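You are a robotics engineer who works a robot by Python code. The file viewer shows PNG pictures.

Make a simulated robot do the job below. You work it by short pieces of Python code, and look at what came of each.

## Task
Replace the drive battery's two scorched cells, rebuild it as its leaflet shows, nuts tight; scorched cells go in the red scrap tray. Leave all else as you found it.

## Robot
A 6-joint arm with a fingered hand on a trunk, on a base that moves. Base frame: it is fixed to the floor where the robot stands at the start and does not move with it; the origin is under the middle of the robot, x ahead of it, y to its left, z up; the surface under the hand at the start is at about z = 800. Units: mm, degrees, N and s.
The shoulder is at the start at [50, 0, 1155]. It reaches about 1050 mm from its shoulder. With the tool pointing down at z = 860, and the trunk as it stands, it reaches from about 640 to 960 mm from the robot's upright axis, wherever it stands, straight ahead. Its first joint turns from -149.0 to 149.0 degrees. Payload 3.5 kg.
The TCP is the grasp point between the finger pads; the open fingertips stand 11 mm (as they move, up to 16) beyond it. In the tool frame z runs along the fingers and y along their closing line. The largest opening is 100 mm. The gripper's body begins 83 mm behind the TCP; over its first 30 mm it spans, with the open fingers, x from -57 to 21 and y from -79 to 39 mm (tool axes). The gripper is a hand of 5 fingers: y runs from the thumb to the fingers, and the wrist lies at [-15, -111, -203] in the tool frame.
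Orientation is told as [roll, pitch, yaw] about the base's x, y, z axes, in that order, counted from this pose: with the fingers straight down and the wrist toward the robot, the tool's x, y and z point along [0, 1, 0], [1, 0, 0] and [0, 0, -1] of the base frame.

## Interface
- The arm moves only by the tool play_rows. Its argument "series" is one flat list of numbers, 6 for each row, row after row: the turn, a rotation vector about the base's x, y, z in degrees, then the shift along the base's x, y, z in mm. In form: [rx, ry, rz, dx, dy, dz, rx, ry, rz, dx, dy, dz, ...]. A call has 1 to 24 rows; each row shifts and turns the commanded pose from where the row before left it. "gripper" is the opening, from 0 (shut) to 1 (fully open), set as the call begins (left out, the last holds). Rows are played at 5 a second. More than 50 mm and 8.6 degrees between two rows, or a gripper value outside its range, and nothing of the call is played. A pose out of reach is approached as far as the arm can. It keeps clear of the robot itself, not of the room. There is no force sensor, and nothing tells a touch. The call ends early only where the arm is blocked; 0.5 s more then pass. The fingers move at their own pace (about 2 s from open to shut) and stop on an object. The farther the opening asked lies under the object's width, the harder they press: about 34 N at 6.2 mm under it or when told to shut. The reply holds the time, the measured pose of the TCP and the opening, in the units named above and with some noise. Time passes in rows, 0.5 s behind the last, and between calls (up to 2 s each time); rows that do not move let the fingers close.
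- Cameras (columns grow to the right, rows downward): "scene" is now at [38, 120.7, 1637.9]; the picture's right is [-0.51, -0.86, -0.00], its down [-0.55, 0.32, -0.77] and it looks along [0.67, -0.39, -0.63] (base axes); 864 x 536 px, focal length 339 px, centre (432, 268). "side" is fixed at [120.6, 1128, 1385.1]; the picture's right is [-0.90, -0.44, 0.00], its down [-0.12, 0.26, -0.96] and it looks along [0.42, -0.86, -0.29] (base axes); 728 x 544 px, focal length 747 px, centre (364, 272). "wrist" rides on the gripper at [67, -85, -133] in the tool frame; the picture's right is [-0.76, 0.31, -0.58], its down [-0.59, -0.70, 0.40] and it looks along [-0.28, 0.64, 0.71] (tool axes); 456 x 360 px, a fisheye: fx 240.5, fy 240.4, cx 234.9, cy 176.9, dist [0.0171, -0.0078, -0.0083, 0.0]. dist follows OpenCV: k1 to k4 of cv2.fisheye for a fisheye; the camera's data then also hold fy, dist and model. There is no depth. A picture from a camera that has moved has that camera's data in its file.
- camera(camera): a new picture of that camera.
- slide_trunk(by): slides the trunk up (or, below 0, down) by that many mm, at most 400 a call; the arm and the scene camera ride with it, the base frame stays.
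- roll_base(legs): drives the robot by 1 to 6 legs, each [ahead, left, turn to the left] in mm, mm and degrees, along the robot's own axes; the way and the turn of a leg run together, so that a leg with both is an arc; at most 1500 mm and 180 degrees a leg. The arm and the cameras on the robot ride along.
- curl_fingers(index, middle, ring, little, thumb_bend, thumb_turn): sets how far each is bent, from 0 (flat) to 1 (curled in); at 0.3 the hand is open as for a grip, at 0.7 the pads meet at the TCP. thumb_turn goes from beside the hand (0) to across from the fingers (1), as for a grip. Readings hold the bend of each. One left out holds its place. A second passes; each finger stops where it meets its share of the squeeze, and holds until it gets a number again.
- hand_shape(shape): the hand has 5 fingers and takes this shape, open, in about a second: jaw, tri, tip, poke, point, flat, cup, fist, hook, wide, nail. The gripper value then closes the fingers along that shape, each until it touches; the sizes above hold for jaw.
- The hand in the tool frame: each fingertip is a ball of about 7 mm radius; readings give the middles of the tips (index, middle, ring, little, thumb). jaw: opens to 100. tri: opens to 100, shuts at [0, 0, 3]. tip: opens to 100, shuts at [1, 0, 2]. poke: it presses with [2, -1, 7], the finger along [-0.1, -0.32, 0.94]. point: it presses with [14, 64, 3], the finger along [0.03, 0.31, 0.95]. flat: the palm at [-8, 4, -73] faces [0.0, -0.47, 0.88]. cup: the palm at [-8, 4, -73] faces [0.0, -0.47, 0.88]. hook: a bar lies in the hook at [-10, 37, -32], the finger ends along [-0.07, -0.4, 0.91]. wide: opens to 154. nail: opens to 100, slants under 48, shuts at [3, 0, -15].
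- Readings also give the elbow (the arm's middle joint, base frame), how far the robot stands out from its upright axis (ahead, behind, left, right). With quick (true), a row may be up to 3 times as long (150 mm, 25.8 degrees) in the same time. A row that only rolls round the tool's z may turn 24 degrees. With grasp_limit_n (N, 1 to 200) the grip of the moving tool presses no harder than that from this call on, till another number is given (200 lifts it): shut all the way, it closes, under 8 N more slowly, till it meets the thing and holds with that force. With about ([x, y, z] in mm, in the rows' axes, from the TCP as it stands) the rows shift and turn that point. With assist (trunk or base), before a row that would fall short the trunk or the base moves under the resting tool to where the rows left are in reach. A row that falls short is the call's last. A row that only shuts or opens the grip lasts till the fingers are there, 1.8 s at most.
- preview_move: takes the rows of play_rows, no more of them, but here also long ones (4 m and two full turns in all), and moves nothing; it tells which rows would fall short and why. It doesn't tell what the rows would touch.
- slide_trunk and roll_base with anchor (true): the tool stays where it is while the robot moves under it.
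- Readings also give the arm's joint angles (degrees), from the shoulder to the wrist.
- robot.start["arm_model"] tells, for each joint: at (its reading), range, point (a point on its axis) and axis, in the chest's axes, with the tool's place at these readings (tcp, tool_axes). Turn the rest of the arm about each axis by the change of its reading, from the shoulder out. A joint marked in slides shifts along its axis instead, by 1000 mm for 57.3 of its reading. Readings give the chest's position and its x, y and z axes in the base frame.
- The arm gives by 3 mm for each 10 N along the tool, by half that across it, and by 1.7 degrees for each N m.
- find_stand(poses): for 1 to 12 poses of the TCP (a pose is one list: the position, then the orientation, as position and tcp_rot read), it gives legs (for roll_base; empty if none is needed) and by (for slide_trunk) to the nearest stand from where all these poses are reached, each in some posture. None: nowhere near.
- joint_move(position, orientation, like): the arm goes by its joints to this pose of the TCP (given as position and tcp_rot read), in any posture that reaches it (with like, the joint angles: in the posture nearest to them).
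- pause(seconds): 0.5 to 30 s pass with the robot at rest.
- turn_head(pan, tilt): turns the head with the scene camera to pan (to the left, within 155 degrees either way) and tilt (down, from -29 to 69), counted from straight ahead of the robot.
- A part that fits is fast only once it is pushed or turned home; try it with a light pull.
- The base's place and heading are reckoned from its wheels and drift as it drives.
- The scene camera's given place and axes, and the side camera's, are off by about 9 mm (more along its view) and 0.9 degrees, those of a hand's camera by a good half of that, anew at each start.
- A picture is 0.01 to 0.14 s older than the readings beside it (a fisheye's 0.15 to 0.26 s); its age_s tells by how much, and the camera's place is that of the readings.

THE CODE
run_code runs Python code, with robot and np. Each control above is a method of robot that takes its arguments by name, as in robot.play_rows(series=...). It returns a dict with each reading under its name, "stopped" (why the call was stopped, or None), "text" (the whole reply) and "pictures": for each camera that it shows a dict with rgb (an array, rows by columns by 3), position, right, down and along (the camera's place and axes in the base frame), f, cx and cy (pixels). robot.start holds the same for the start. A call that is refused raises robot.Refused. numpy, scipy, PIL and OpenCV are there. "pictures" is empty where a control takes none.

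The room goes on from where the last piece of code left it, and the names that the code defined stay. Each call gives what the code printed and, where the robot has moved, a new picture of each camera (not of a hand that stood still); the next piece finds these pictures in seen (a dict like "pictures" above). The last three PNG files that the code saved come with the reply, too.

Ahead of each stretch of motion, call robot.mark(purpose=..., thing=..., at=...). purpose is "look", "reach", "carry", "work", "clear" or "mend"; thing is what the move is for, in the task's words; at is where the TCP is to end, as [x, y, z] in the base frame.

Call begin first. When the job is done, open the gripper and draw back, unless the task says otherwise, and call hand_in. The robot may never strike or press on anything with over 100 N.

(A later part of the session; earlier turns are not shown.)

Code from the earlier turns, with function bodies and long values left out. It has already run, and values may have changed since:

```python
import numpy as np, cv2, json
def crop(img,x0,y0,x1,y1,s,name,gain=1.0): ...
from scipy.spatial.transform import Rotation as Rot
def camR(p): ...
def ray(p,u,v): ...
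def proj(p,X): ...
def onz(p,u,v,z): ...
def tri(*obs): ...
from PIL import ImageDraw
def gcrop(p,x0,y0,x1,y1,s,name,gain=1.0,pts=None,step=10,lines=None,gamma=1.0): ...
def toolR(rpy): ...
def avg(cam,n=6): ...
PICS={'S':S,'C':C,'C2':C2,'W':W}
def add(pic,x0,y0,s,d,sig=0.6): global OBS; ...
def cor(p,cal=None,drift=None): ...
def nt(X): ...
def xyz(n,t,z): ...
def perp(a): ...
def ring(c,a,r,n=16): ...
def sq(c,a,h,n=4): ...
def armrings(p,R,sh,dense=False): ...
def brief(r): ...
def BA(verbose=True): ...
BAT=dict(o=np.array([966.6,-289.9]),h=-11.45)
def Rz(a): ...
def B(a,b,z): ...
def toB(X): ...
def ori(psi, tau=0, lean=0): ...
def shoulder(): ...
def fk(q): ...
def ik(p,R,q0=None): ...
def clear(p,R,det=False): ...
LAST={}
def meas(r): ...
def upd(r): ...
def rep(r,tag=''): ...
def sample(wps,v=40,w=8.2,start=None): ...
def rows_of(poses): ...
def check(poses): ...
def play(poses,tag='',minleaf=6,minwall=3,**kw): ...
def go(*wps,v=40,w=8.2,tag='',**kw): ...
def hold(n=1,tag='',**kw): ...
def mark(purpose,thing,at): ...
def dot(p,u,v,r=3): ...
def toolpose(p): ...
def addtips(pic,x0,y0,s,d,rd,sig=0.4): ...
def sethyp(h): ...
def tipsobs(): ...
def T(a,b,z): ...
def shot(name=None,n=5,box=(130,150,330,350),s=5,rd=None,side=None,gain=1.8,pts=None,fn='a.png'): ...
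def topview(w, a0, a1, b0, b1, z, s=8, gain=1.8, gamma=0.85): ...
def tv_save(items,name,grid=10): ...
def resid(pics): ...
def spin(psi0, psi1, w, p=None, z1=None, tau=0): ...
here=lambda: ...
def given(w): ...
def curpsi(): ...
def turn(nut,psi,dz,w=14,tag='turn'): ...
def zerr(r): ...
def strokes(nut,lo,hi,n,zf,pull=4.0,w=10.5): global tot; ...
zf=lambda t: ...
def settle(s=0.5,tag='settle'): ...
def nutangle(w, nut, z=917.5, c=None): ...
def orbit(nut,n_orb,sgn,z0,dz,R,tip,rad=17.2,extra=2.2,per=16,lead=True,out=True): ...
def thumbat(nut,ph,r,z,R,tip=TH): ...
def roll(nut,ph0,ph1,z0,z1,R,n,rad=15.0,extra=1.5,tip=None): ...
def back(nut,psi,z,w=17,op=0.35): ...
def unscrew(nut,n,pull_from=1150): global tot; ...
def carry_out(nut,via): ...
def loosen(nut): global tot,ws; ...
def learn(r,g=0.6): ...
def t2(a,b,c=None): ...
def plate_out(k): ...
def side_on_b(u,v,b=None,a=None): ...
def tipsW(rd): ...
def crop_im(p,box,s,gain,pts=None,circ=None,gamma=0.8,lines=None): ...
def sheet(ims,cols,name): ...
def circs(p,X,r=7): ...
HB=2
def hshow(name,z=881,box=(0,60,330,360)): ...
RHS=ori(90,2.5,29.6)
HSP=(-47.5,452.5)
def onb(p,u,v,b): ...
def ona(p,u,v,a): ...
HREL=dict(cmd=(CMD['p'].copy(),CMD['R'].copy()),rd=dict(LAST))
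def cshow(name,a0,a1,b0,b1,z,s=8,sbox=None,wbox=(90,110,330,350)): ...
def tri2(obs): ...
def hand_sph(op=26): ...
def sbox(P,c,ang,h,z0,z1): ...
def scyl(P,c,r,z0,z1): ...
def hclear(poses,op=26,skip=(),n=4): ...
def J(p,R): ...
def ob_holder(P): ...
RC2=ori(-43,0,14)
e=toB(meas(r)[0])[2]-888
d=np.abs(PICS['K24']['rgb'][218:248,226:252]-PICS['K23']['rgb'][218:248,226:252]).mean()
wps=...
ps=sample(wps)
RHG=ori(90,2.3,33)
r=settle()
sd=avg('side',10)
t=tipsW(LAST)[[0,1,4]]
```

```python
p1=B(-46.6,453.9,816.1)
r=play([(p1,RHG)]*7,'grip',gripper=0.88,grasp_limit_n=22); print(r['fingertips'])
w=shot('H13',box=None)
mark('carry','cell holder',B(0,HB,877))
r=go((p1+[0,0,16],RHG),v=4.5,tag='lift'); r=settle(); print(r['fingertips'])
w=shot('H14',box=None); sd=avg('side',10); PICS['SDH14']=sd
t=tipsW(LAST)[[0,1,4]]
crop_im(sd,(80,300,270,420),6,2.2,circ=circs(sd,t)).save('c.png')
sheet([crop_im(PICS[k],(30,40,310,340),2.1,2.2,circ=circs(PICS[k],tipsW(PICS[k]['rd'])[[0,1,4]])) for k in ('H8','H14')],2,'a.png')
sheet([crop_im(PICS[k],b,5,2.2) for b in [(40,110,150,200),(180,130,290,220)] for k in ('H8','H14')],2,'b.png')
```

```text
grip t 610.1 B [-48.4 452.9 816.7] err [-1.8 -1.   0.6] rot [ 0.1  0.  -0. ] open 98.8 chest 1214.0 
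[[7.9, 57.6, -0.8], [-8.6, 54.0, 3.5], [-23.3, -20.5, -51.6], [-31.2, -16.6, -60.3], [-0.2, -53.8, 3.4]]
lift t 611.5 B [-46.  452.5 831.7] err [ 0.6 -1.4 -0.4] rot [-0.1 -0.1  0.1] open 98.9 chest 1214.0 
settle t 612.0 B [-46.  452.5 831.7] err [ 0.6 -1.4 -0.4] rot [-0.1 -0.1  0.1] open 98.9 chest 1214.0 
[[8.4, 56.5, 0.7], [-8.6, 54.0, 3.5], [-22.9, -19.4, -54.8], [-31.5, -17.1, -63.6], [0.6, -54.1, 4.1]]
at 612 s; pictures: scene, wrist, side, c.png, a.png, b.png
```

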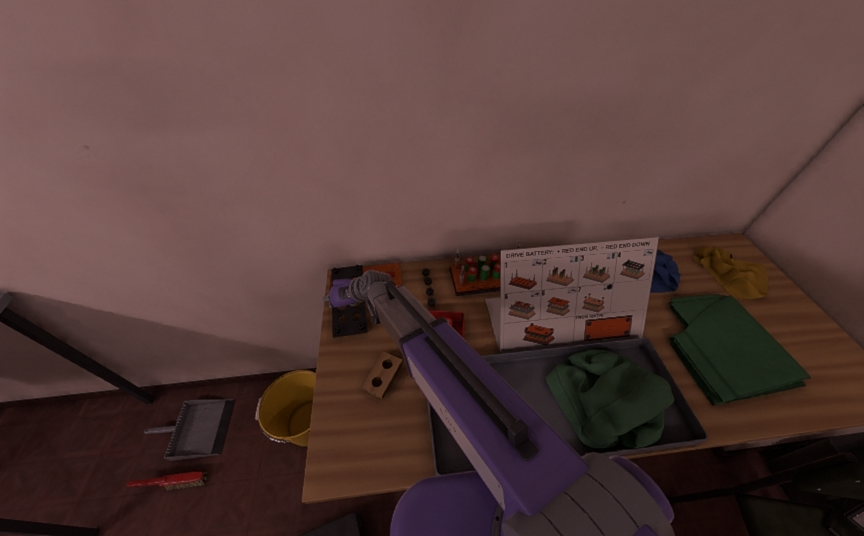

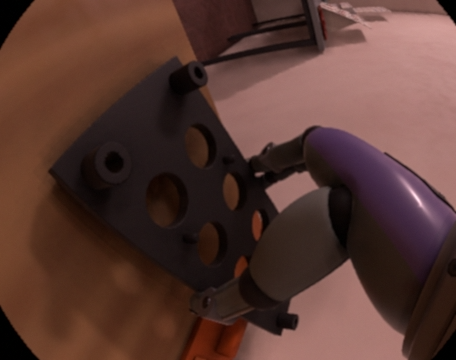

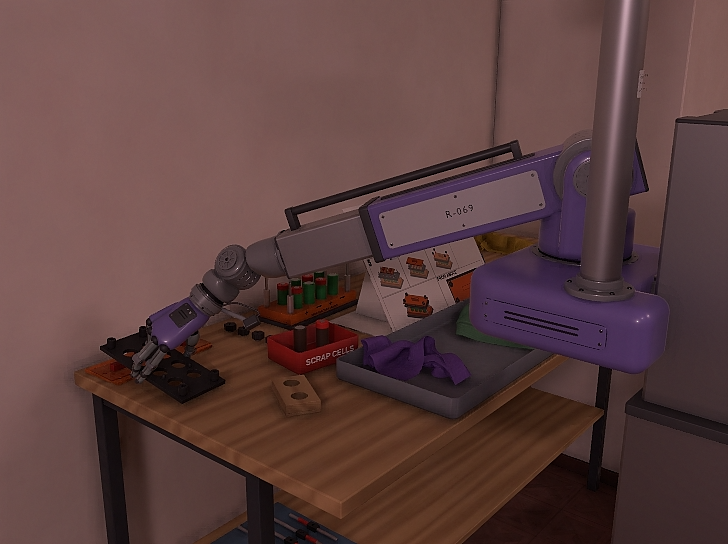

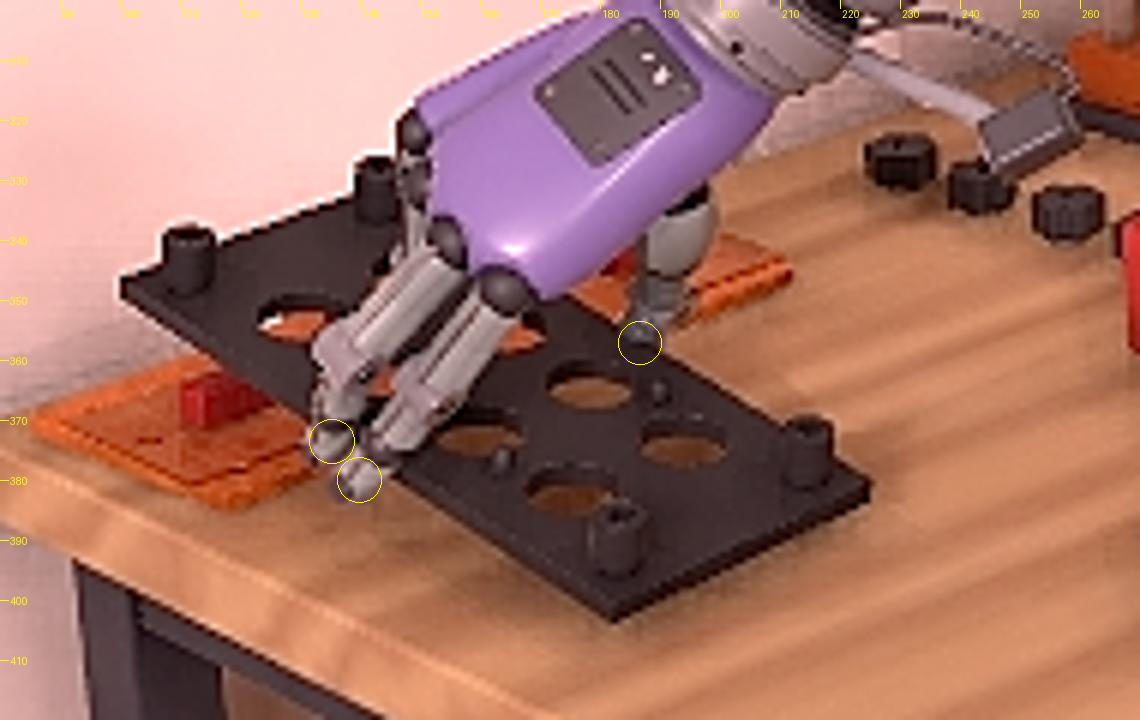

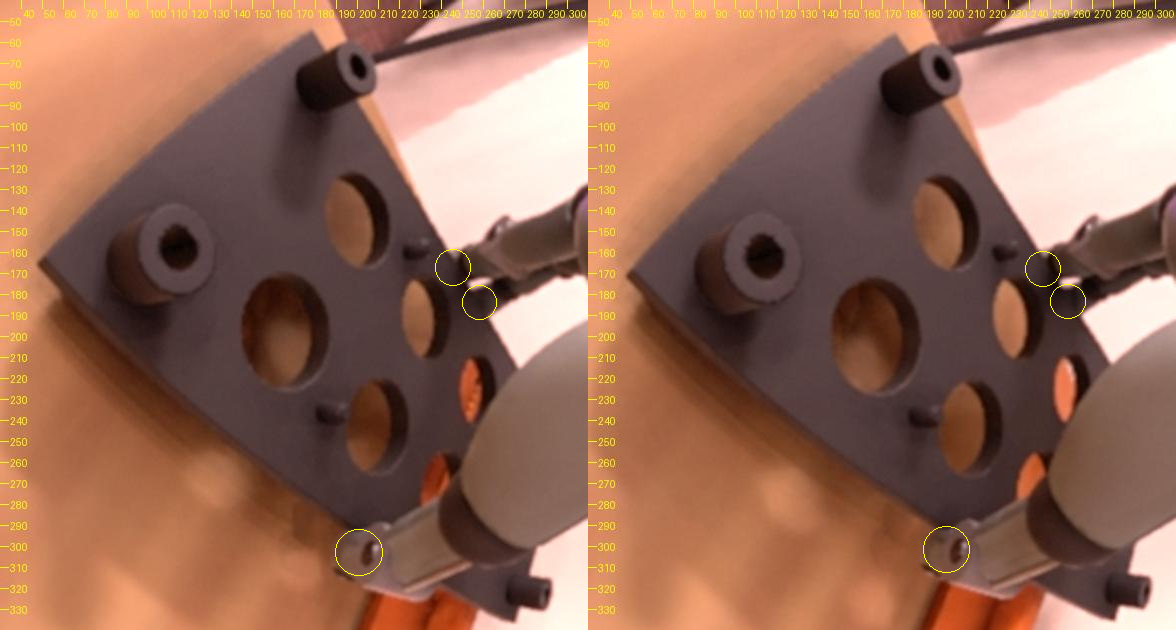

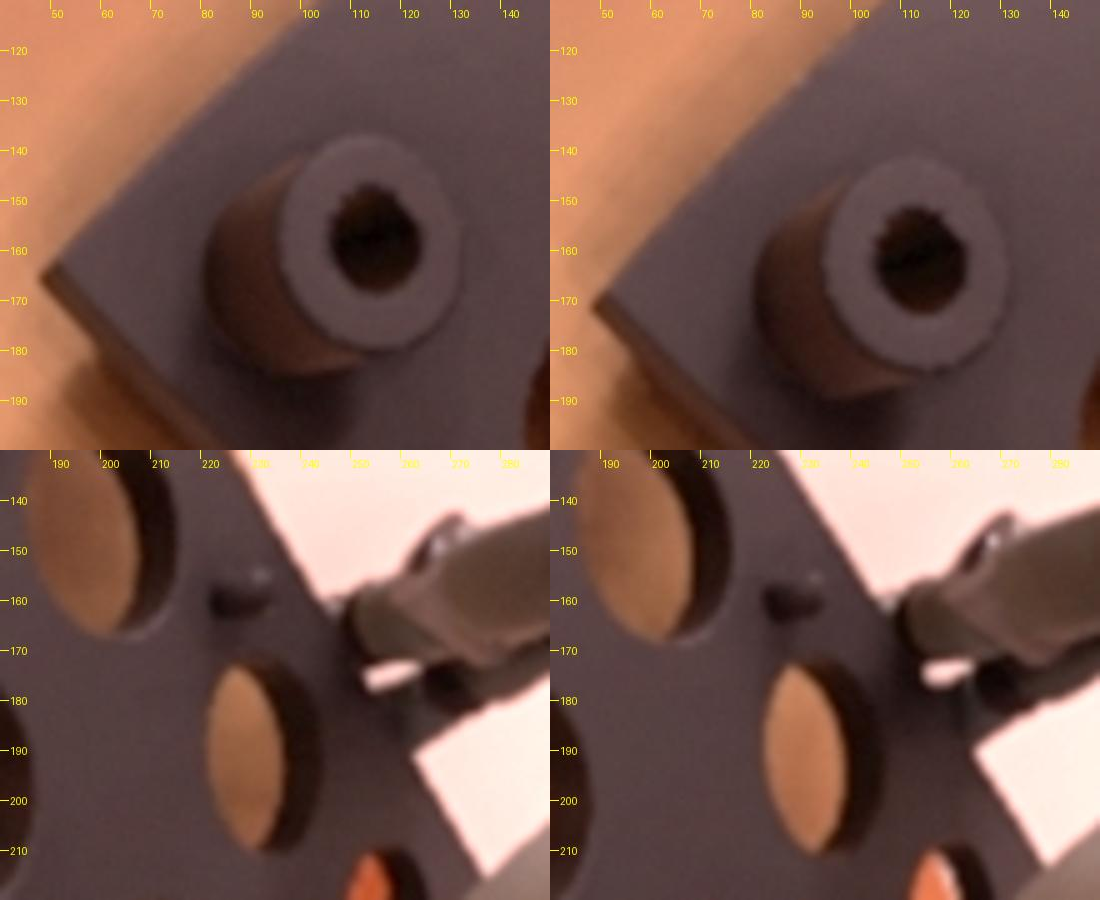

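```python
wps=[(B(*HSP,852),ori(90,2.5,30.5),14),(B(-47,430,887),ori(85,2.5,28),22),(B(-40,310,932),ori(45,2.5,25),30),(B(-20,170,944),ori(8,2.5,23.4),32),(B(-2,30,942),ori(0,2.5,23.2),32),(B(0,HB,936),ori(0,2.5,23.2),16)]
ps=sample(wps,w=7); print(check(ps))
r=play(ps,'carry'); r=settle()
w,sd=hshow('H15')
sheet([crop_im(PICS[k],b,5,2.2) for b in [(40,110,150,200),(150,45,260,135)] for k in ('H7','H15')],2,'b.png')
```

```text
{'n': 22, 'leaf': 28, 'wall': 70, 'table': 56, 'ext': (4.5, 8.2), 'q4': 37, 'q5': (-49, -36), 'q6': 101}
carry t 616.7 B [ -0.7   1.6 934.4] err [-0.7 -0.4 -1.6] rot [-0.2 -0.4  0.1] open 99.4 chest 1214.2 
settle t 617.2 B [ -0.7   2.  934.7] err [-0.7  0.  -1.3] rot [-0.3 -0.3  0.3] open 99.4 chest 1214.2 
tips [array([ 56.4,   9.5, 931.1]), array([ 53.7,  -8.5, 932.9]), array([-53.7,   2.4, 932.7])] [0.3, 0.32, 1.0, 1.0, 0.3, 0.98]
at 617 s; pictures: scene, wrist, side, a.png, c.png, b.png
```

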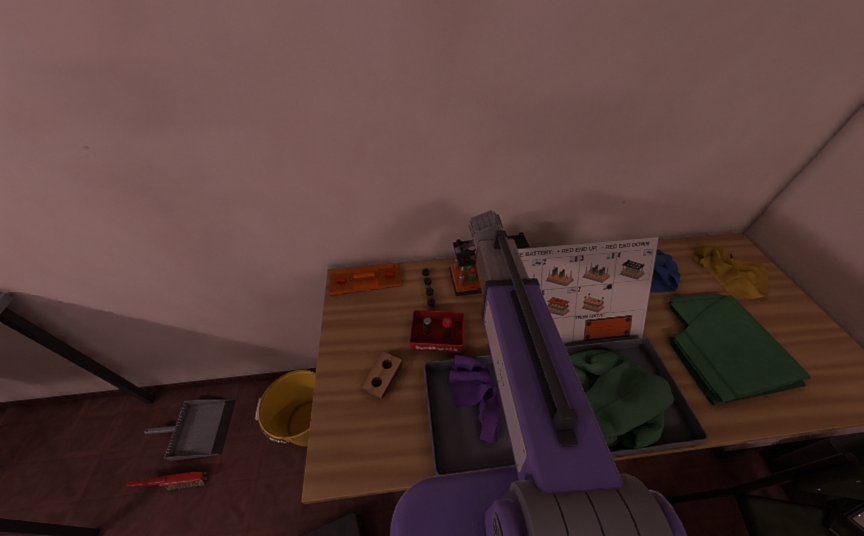

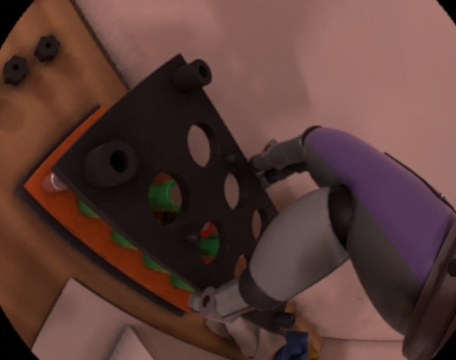

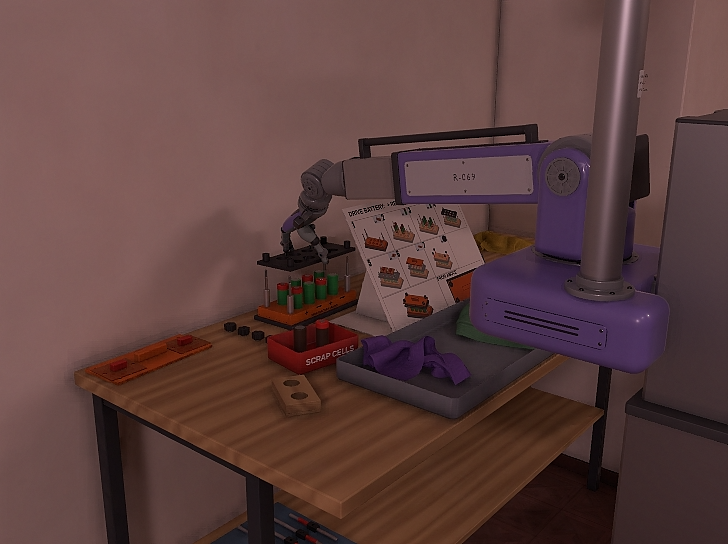

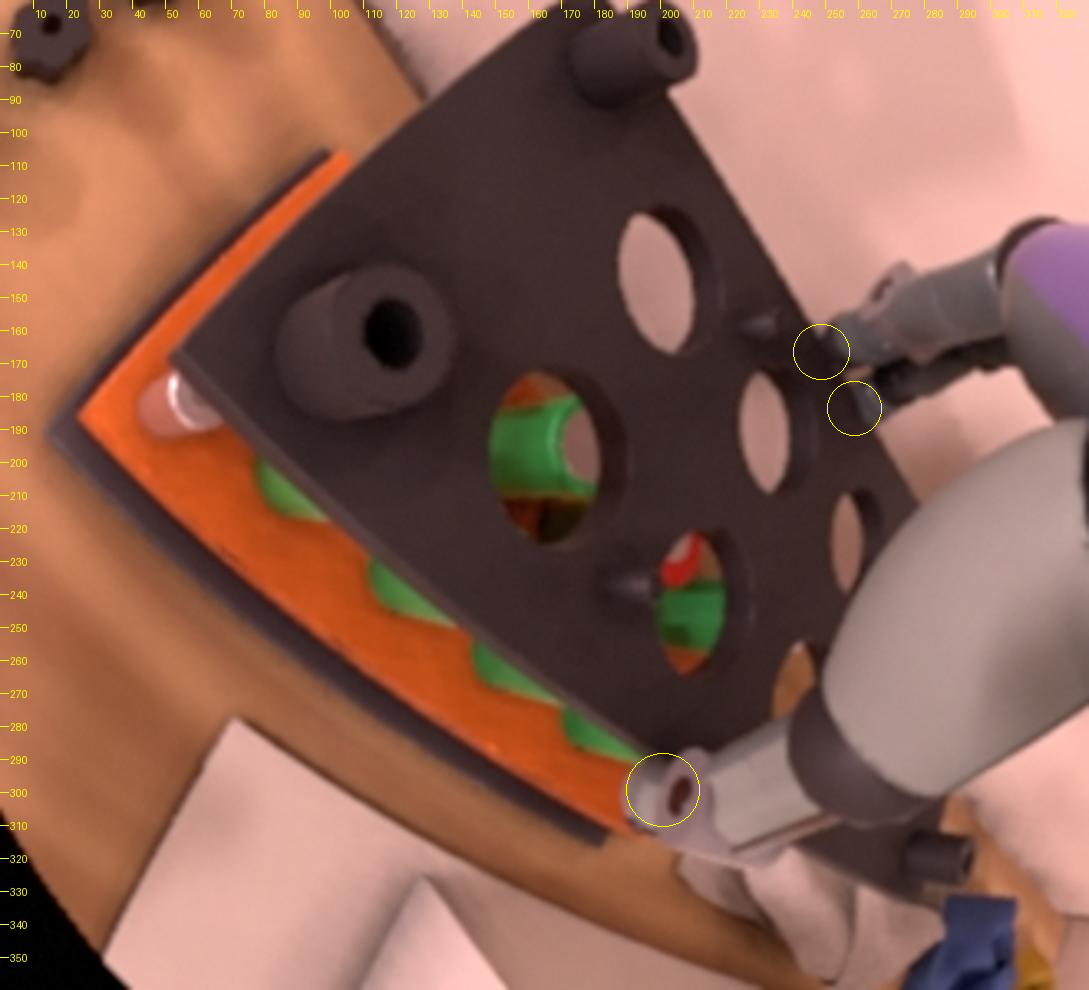

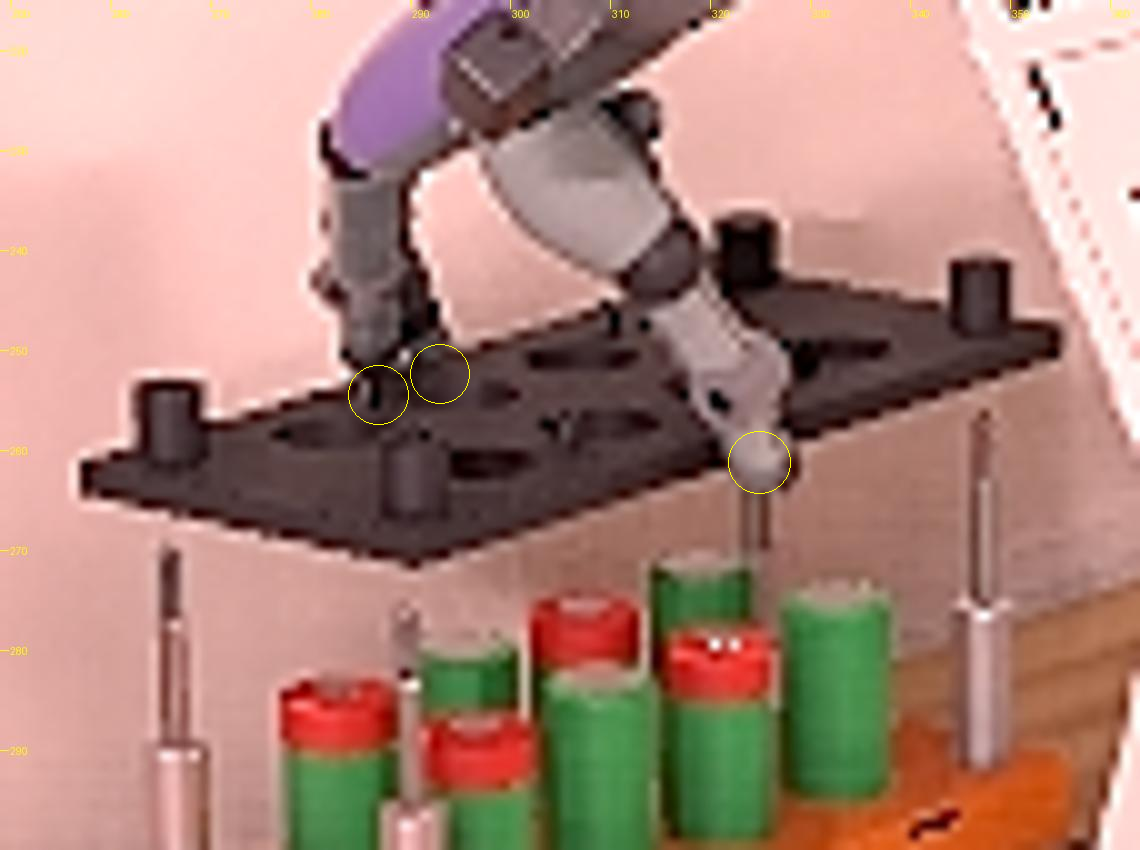

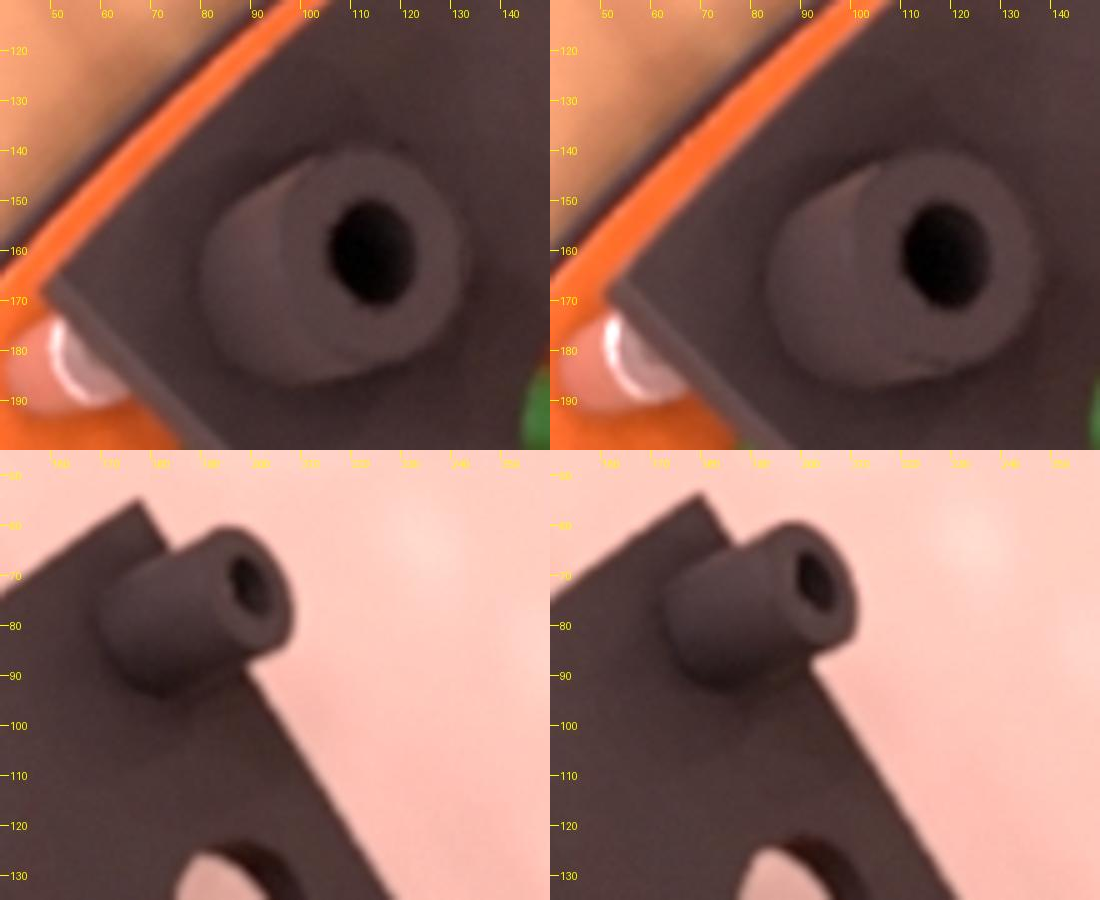

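```python
from scipy.optimize import least_squares
from scipy.ndimage import map_coordinates, gaussian_filter
RB=Rz(BAT['h']); OB0=np.r_[BAT['o'],0]
def W2B(X): return (X-OB0)@RB
def B2W(X): return X@RB.T+OB0
def rigid(x,X,c): return (X-c)@Rot.from_rotvec(np.radians(x[3:])).as_matrix().T+c+x[:3]
def line(p0,p1,n):
    P=np.linspace(p0,p1,n); d=np.subtract(p1,p0)/np.linalg.norm(np.subtract(p1,p0)); return P,np.tile(d,(n,1))
def arc(c,r,t0,t1,n):
    t=np.radians(np.linspace(t0,t1,n)); return np.c_[c[0]+r*np.cos(t),c[1]+r*np.sin(t),np.full(n,c[2])],np.c_[-np.sin(t),np.cos(t),0*t]
def edges(pic,X,Tn,rng=3.0,thr=0.035):
    q=cor(pic); uv=proj(q,B2W(X)); t=proj(q,B2W(X+0.2*Tn))-uv; t/=np.linalg.norm(t,axis=1)[:,None]; n=np.c_[-t[:,1],t[:,0]]
    s=np.arange(-rng-1,rng+1.01,0.25); im=pic.setdefault('lin',np.sqrt(pic['rgb']/255.+0.004))
    prof=0
    for o in (-1,0,1):
        P=uv[:,None]+s[None,:,None]*n[:,None]+o*t[:,None]-0.5
        prof=prof+np.stack([map_coordinates(im[...,k],[P[...,1],P[...,0]],order=1,mode='nearest') for k in range(3)],-1)/3
    g=np.linalg.norm(prof[:,8:]-prof[:,:-8],axis=-1); ss=s[4:-4]; g=gaussian_filter(g,(0,1.5),mode='nearest'); i=g.argmax(1); ok=(i>0)&(i<len(ss)-1)&(g.max(1)>thr)
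    i=np.clip(i,1,len(ss)-2); k=np.arange(len(i)); a,b,c=g[k,i-1],g[k,i],g[k,i+1]; d=ss[i]+0.25*0.5*(a-c)/np.minimum(a-2*b+c,-1e-9)
    return uv+d[:,None]*n,n,ok
def efit(pic,M,x0,c,prior=(9,9,9,9,9,9),rngs=(5,3,2,1.5),off=None):
    X,Tn=M; x=np.array(x0,float); q=cor(pic); off=np.zeros(len(X)) if off is None else off
    for rg in rngs:
        Xc=rigid(x,X,c); m,n,ok=edges(pic,Xc,Tn@Rot.from_rotvec(np.radians(x[3:])).as_matrix().T,rg); ok&=np.isfinite(off)
        f=lambda x:np.r_[(((proj(q,B2W(rigid(x,X,c)))-m)*n).sum(1)-np.nan_to_num(off))[ok]/0.4,(x-x0)/prior]
        x=least_squares(f,x,loss='cauchy').x
    res=((proj(q,B2W(rigid(x,X,c)))-m)*n).sum(1); res[~ok]=np.nan
    return x,res
cat=lambda L:(np.vstack([l[0] for l in L]),np.vstack([l[1] for l in L]))
def holder_model(z,A=49.7,Bh=115,th=6,hb=16):
    L=[line((-46,Bh,z),(46,Bh,z),30),line((A,112,z),(A,100,z),4),line((A,72,z),(A,32,z),14),line((A,-14,z),(A,-30,z),5),line((-A,112,z-th),(-A,28,z-th),30),line((-A,-62,z-th),(-A,-110,z-th),8),line((-46,-Bh,z),(-20,-Bh,z),0+2)]
    L+=[arc((-36,100,z+hb),3.6,0,345,24),arc((36,100,z+hb),8,-70,50,10)]
    for a,b in [(21,63),(21,21),(21,-21),(-21,63),(-21,21)]: L.append(arc((a,b,z),13.5,100,200,10))
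    return cat(L)
def base_model():
    L=[line((-52,120,833),(52,120,833),30),line((-55,117,809),(-55,-95,809),50),line((-59,120,801),(-59,-110,801),50),line((-55,124,809),(52,124,809),30),line((55,119,833),(55,112,833),4),line((-58,-124,809),(-54,-124,809),3)]
    return cat(L)
def overlay(pic,Ms,box=(0,40,330,350),s=3.4,gain=2.0,fn='a.png'):
    im=crop_im(pic,box,s,gain); d=ImageDraw.Draw(im)
    for X,col in Ms:
        for u,v in proj(cor(pic),B2W(X)): a,b=(u-box[0])*s,(v-box[1])*s; d.ellipse([a-1.2,b-1.2,a+1.2,b+1.2],fill=col)
    if fn: im.save(fn)
    return im
HM=holder_model(880); BM=base_model(); C0=np.array([0,0,880.])
for k,dz,fn in (('H3',0,'a.png'),('H6',18,'b.png'),('H15',58,'c.png')):
    xh,rh=efit(PICS[k],HM,[0,0,dz,0,0,0],C0,rngs=(6,4,2.5,1.5)); xb,rb=efit(PICS[k],BM,[0]*6,C0,prior=(2,2,2,.3,.3,.3))
    print(k,xh.round(2),np.nanmedian(np.abs(rh)).round(2),xb.round(2),np.nanmedian(np.abs(rb)).round(2))
    overlay(PICS[k],[(rigid(xh,HM[0],C0),(0,255,255)),(rigid(xb,BM[0],C0),(255,255,0))],fn=fn)
```

```text
H3 [-1.4  0.4 -0.5  0.2  0.1 -0.1] 0.19 [-1.1 -0.6 -0.2 -0.7  0.  -0.1] 0.12
H6 [-1.  -0.2 17.1  0.7  0.8 -0.2] 0.19 [-0.2 -0.9 -6.4 -0.7  0.   0.1] 0.14
H15 [-0.5 -2.1 58.4  0.4  0.4  1.1] 0.17 [-0.1 -1.9 -7.5 -0.9  0.   0.1] 0.19
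at 617 s; pictures: a.png, b.png, c.png
```

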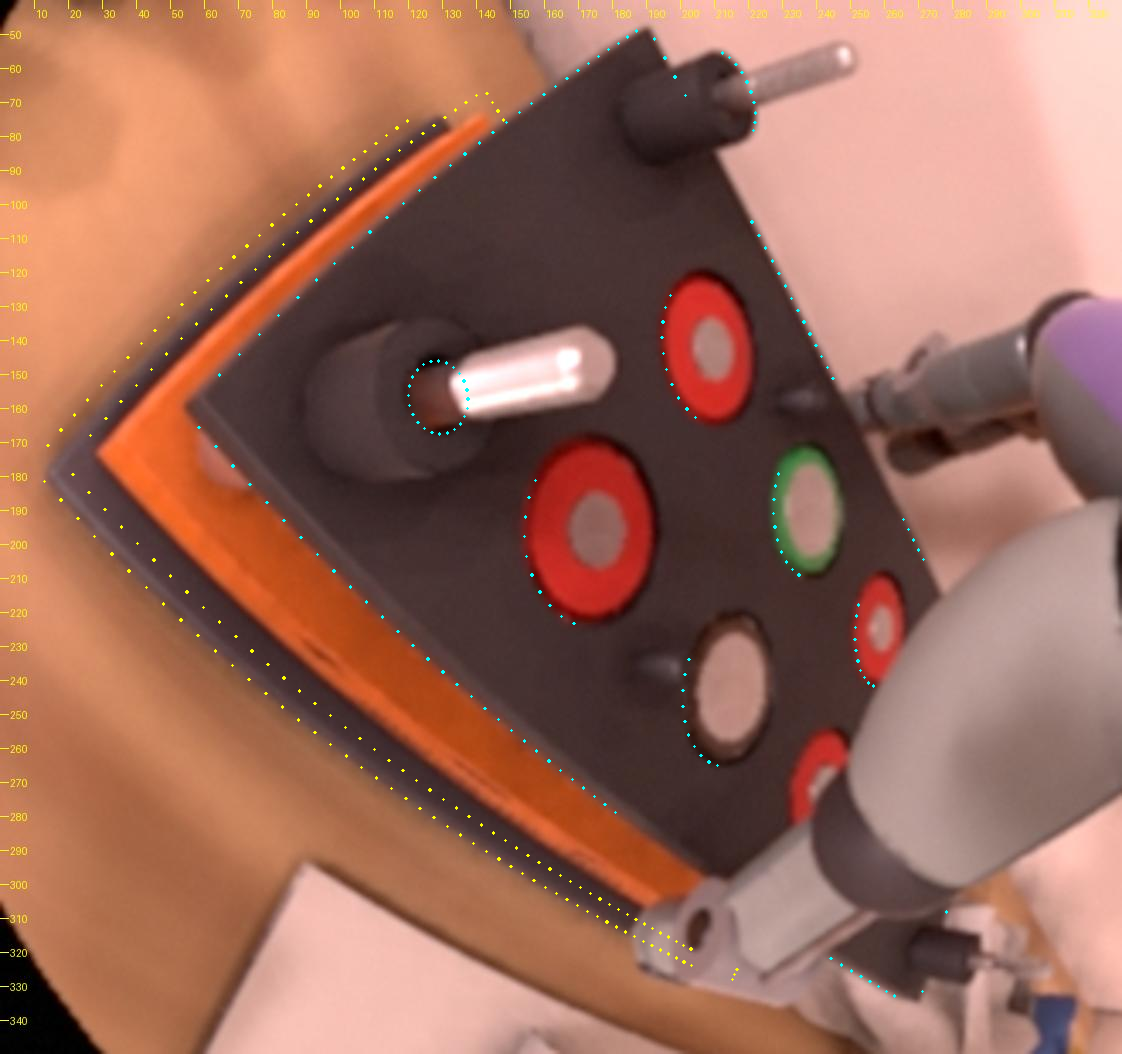

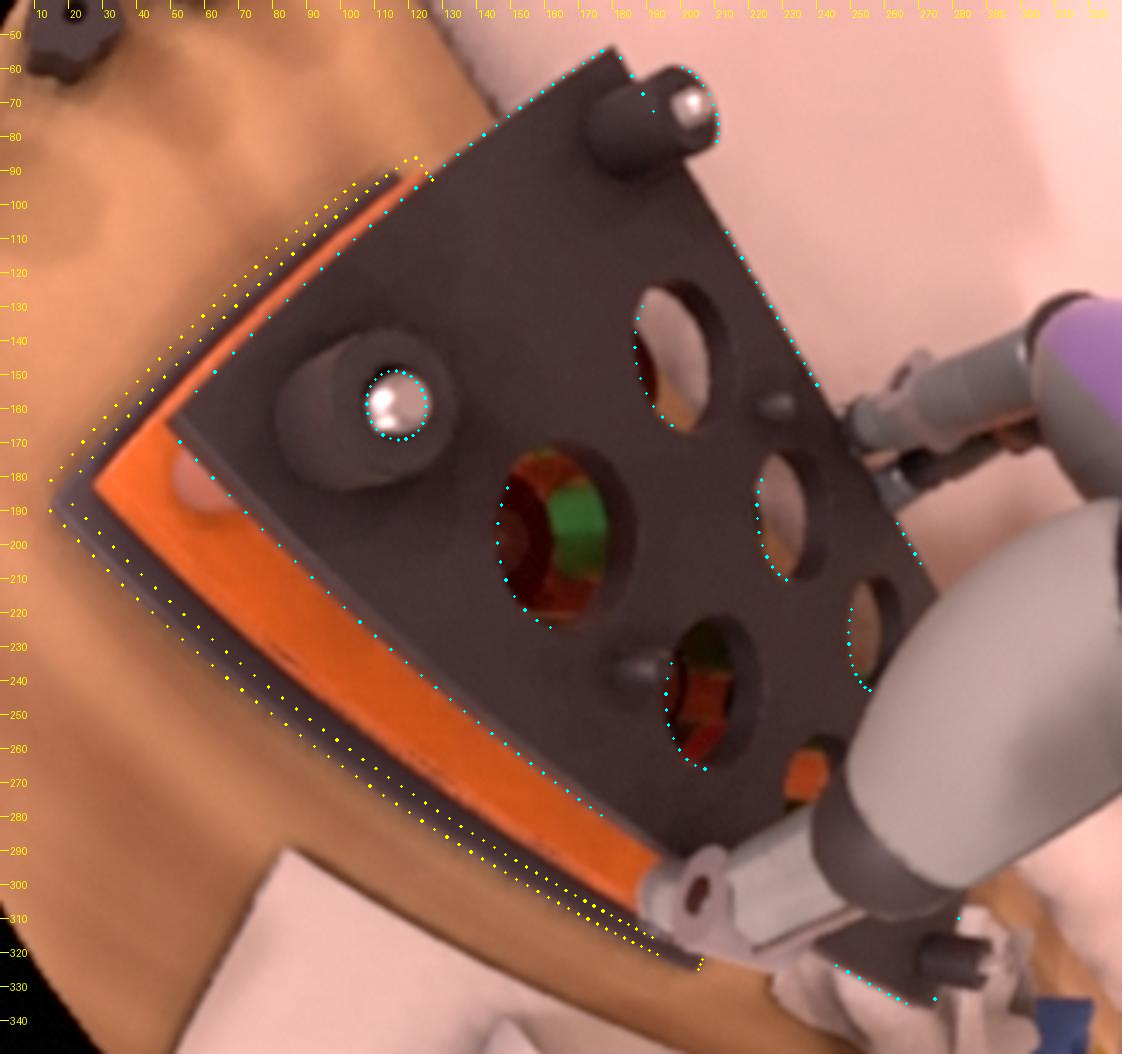

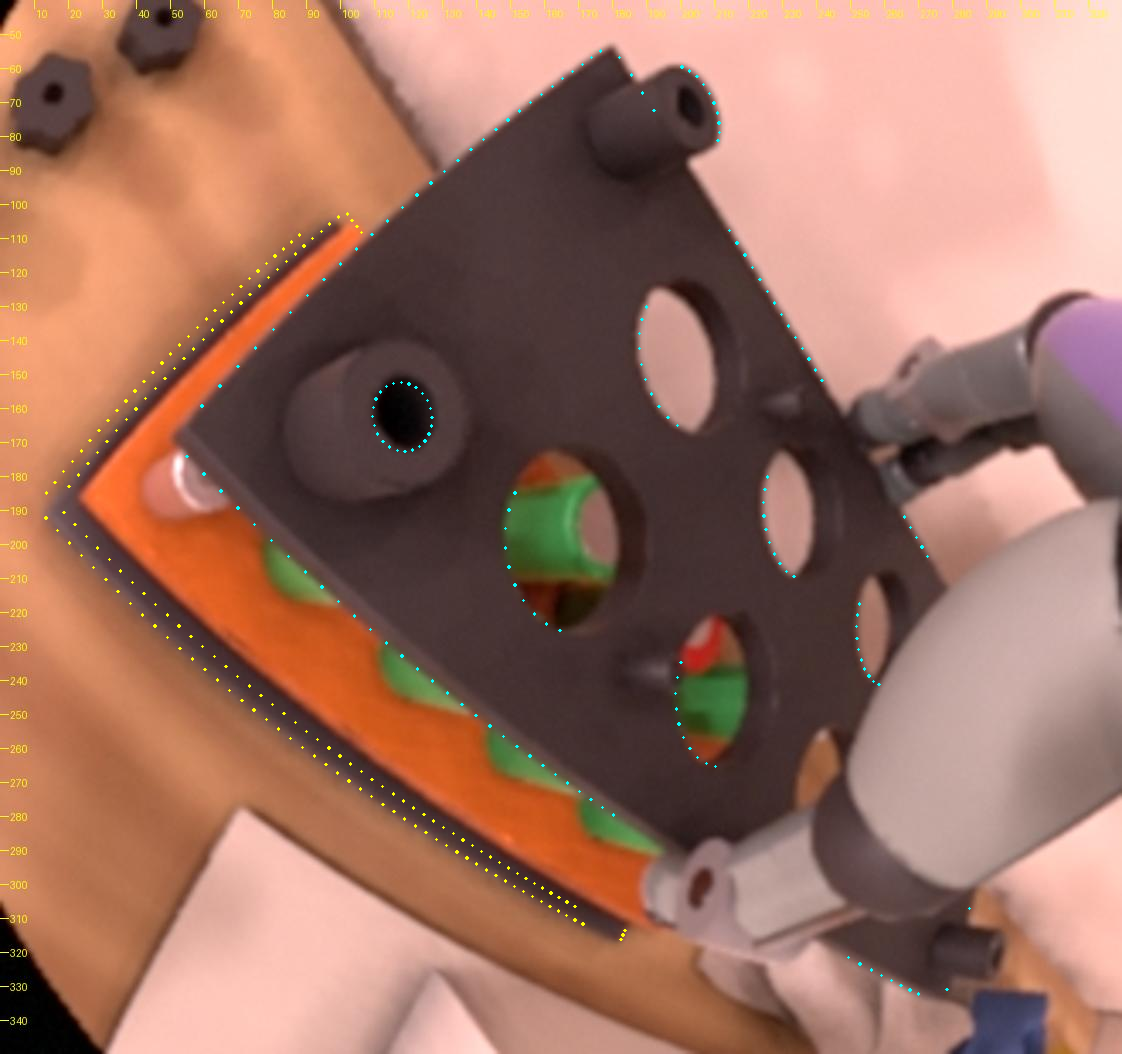

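```python
def base_model():
    L=[line((-44,115,833),(47,115,833),30),line((-50,112,809),(-50,-85,809),50),line((-55,116,801),(-55,-100,801),50),line((-51,120,809),(48,120,809),30),line((50,114.5,833),(50,112,833),3),line((-54.5,-120,809),(-52,-120,809),3),line((55,119,809),(55,117,809),2)]
    return cat(L)
BM=base_model()
def holder_model(z,A=49.7,Bh=115,th=6,hb=16,hole=False):
    L=[line((-46,Bh,z),(46,Bh,z),30),line((A,113,z),(A,106,z),3),line((A,68,z),(A,32,z),14),line((A,-14,z),(A,-30,z),5),line((-A,112,z-th),(-A,28,z-th),30),line((-A,-62,z-th),(-A,-110,z-th),8),line((-46,-Bh,z),(-36,-Bh,z),2)]
    L+=[arc((36,100,z+hb),8,-70,50,10)]
    for a,b in [(21,63),(21,21),(21,-21),(-21,63),(-21,21)]: L.append(arc((a,b,z),13.5,100,200,10))
    return cat(L)
HM=holder_model(880)
def relpose(k,dz,M=None,C=None,show=None,lean0=0):
    M=M or HM; C=C0 if C is None else C
    xh,rh=efit(PICS[k],M,[0,0,dz,lean0,0,0],C,rngs=(6,4,2.5,1.5)); xb,rb=efit(PICS[k],BM,[0]*6,C0,prior=(2,2,1.5,.25,.25,.25),rngs=(3,2,1.5))
    P=np.array([[36,100,C[2]-6],[-36,100,C[2]-6],[36,-100,C[2]-6],[-36,-100,C[2]-6]]); Q=rigid(xh,P,C)
    Rb=Rot.from_rotvec(np.radians(xb[3:])).as_matrix(); Q=(Q-C0-xb[:3])@Rb+C0; D=Q-P
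    print(k,'part',xh.round(2),np.nanmedian(np.abs(rh)).round(2),'base',xb.round(2),np.nanmedian(np.abs(rb)).round(2))
    with np.printoptions(precision=2): print('    rel: mean',D.mean(0),'rot',xh[3:]-xb[3:],'left',D[:2].mean(0),'right',D[2:].mean(0))
    if show: overlay(PICS[k],[(rigid(xh,M[0],C),(0,255,255)),(rigid(xb,BM[0],C0),(255,255,0))],fn=show)
    return D,xh,xb
np.set_printoptions(precision=2,suppress=True)
for k,dz in (('W37',-1),('H0',0),('H3',0),('H4',0),('H1',9),('H6',18),('H7',59),('H15',58)): relpose(k,dz,show={'H6':'a.png','H15':'c.png'}.get(k))
```

```text
W37 part [-0.65 -1.98 -0.37  0.26 -0.13  0.01] 0.15 base [ 5.05  0.81  5.07  0.3   6.97 -0.19] 0.13
    rel: mean [-4.25 -2.84 -6.03] rot [-0.04 -7.11  0.2 ] left [-4.62 -2.84 -6.12] right [-3.87 -2.84 -5.93]
H0 part [-0.99  0.1  -0.14  0.35  0.19  0.1 ] 0.17 base [ 0.17 -0.34 -0.56 -0.11  0.04 -0.08] 0.1
    rel: mean [-1.18  0.48  0.41] rot [0.46 0.14 0.18] left [-1.49  0.48  1.22] right [-0.86  0.49 -0.39]
H3 part [-2.66  0.54  2.82 -0.95  2.08 -0.47] 0.2 base [-0.94 -0.25 -0.32 -0.53  0.03 -0.36] 0.09
    rel: mean [-1.94  0.71  3.15] rot [-0.42  2.05 -0.11] left [-1.77  0.7   2.41] right [-2.1   0.71  3.89]
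H4 part [-3.1  -0.01  3.48 -1.28  2.25 -0.39] 0.24 base [-31.89   6.47   1.81  -6.38 -23.97   0.22] 0.07
    rel: mean [ 24.16  -5.55 -10.22] rot [ 5.1  26.22 -0.61] left [26.5  -5.94 -1.81] right [ 21.83  -5.17 -18.63]
H1 part [-1.63  0.12  9.25  0.17  0.19 -0.12] 0.19 base [-0.35 -1.08 -0.26 -0.17  0.   -0.17] 0.1
    rel: mean [-1.3   1.2   9.51] rot [0.34 0.19 0.05] left [-1.39  1.2  10.11] right [-1.21  1.2   8.91]
H6 part [-0.92 -0.26 17.    0.58  0.53 -0.22] 0.12 base [-0.45  0.49 -0.85 -0.27  0.06 -0.14] 0.09
    rel: mean [-0.54 -0.75 17.84] rot [ 0.85  0.48 -0.08] left [-0.39 -0.76 19.32] right [-0.69 -0.74 16.36]
H7 part [-0.38 -2.32 58.92 -0.1   0.36  0.42] 0.17 base [ 0.03 -1.08  0.66 -0.28  0.06 -0.13] 0.07
    rel: mean [-0.5  -1.51 58.26] rot [0.18 0.3  0.55] left [-1.46 -1.51 58.57] right [ 0.46 -1.5  57.95]
H15 part [-0.37 -2.16 58.18  0.4   0.08  1.14] 0.13 base [-0.71 -0.58 -0.07 -0.22  0.06 -0.06] 0.09
    rel: mean [ 0.28 -1.73 58.24] rot [0.62 0.02 1.2 ] left [-1.82 -1.76 59.33] right [ 2.38 -1.7  57.16]
at 617 s; pictures: a.png, c.png
```

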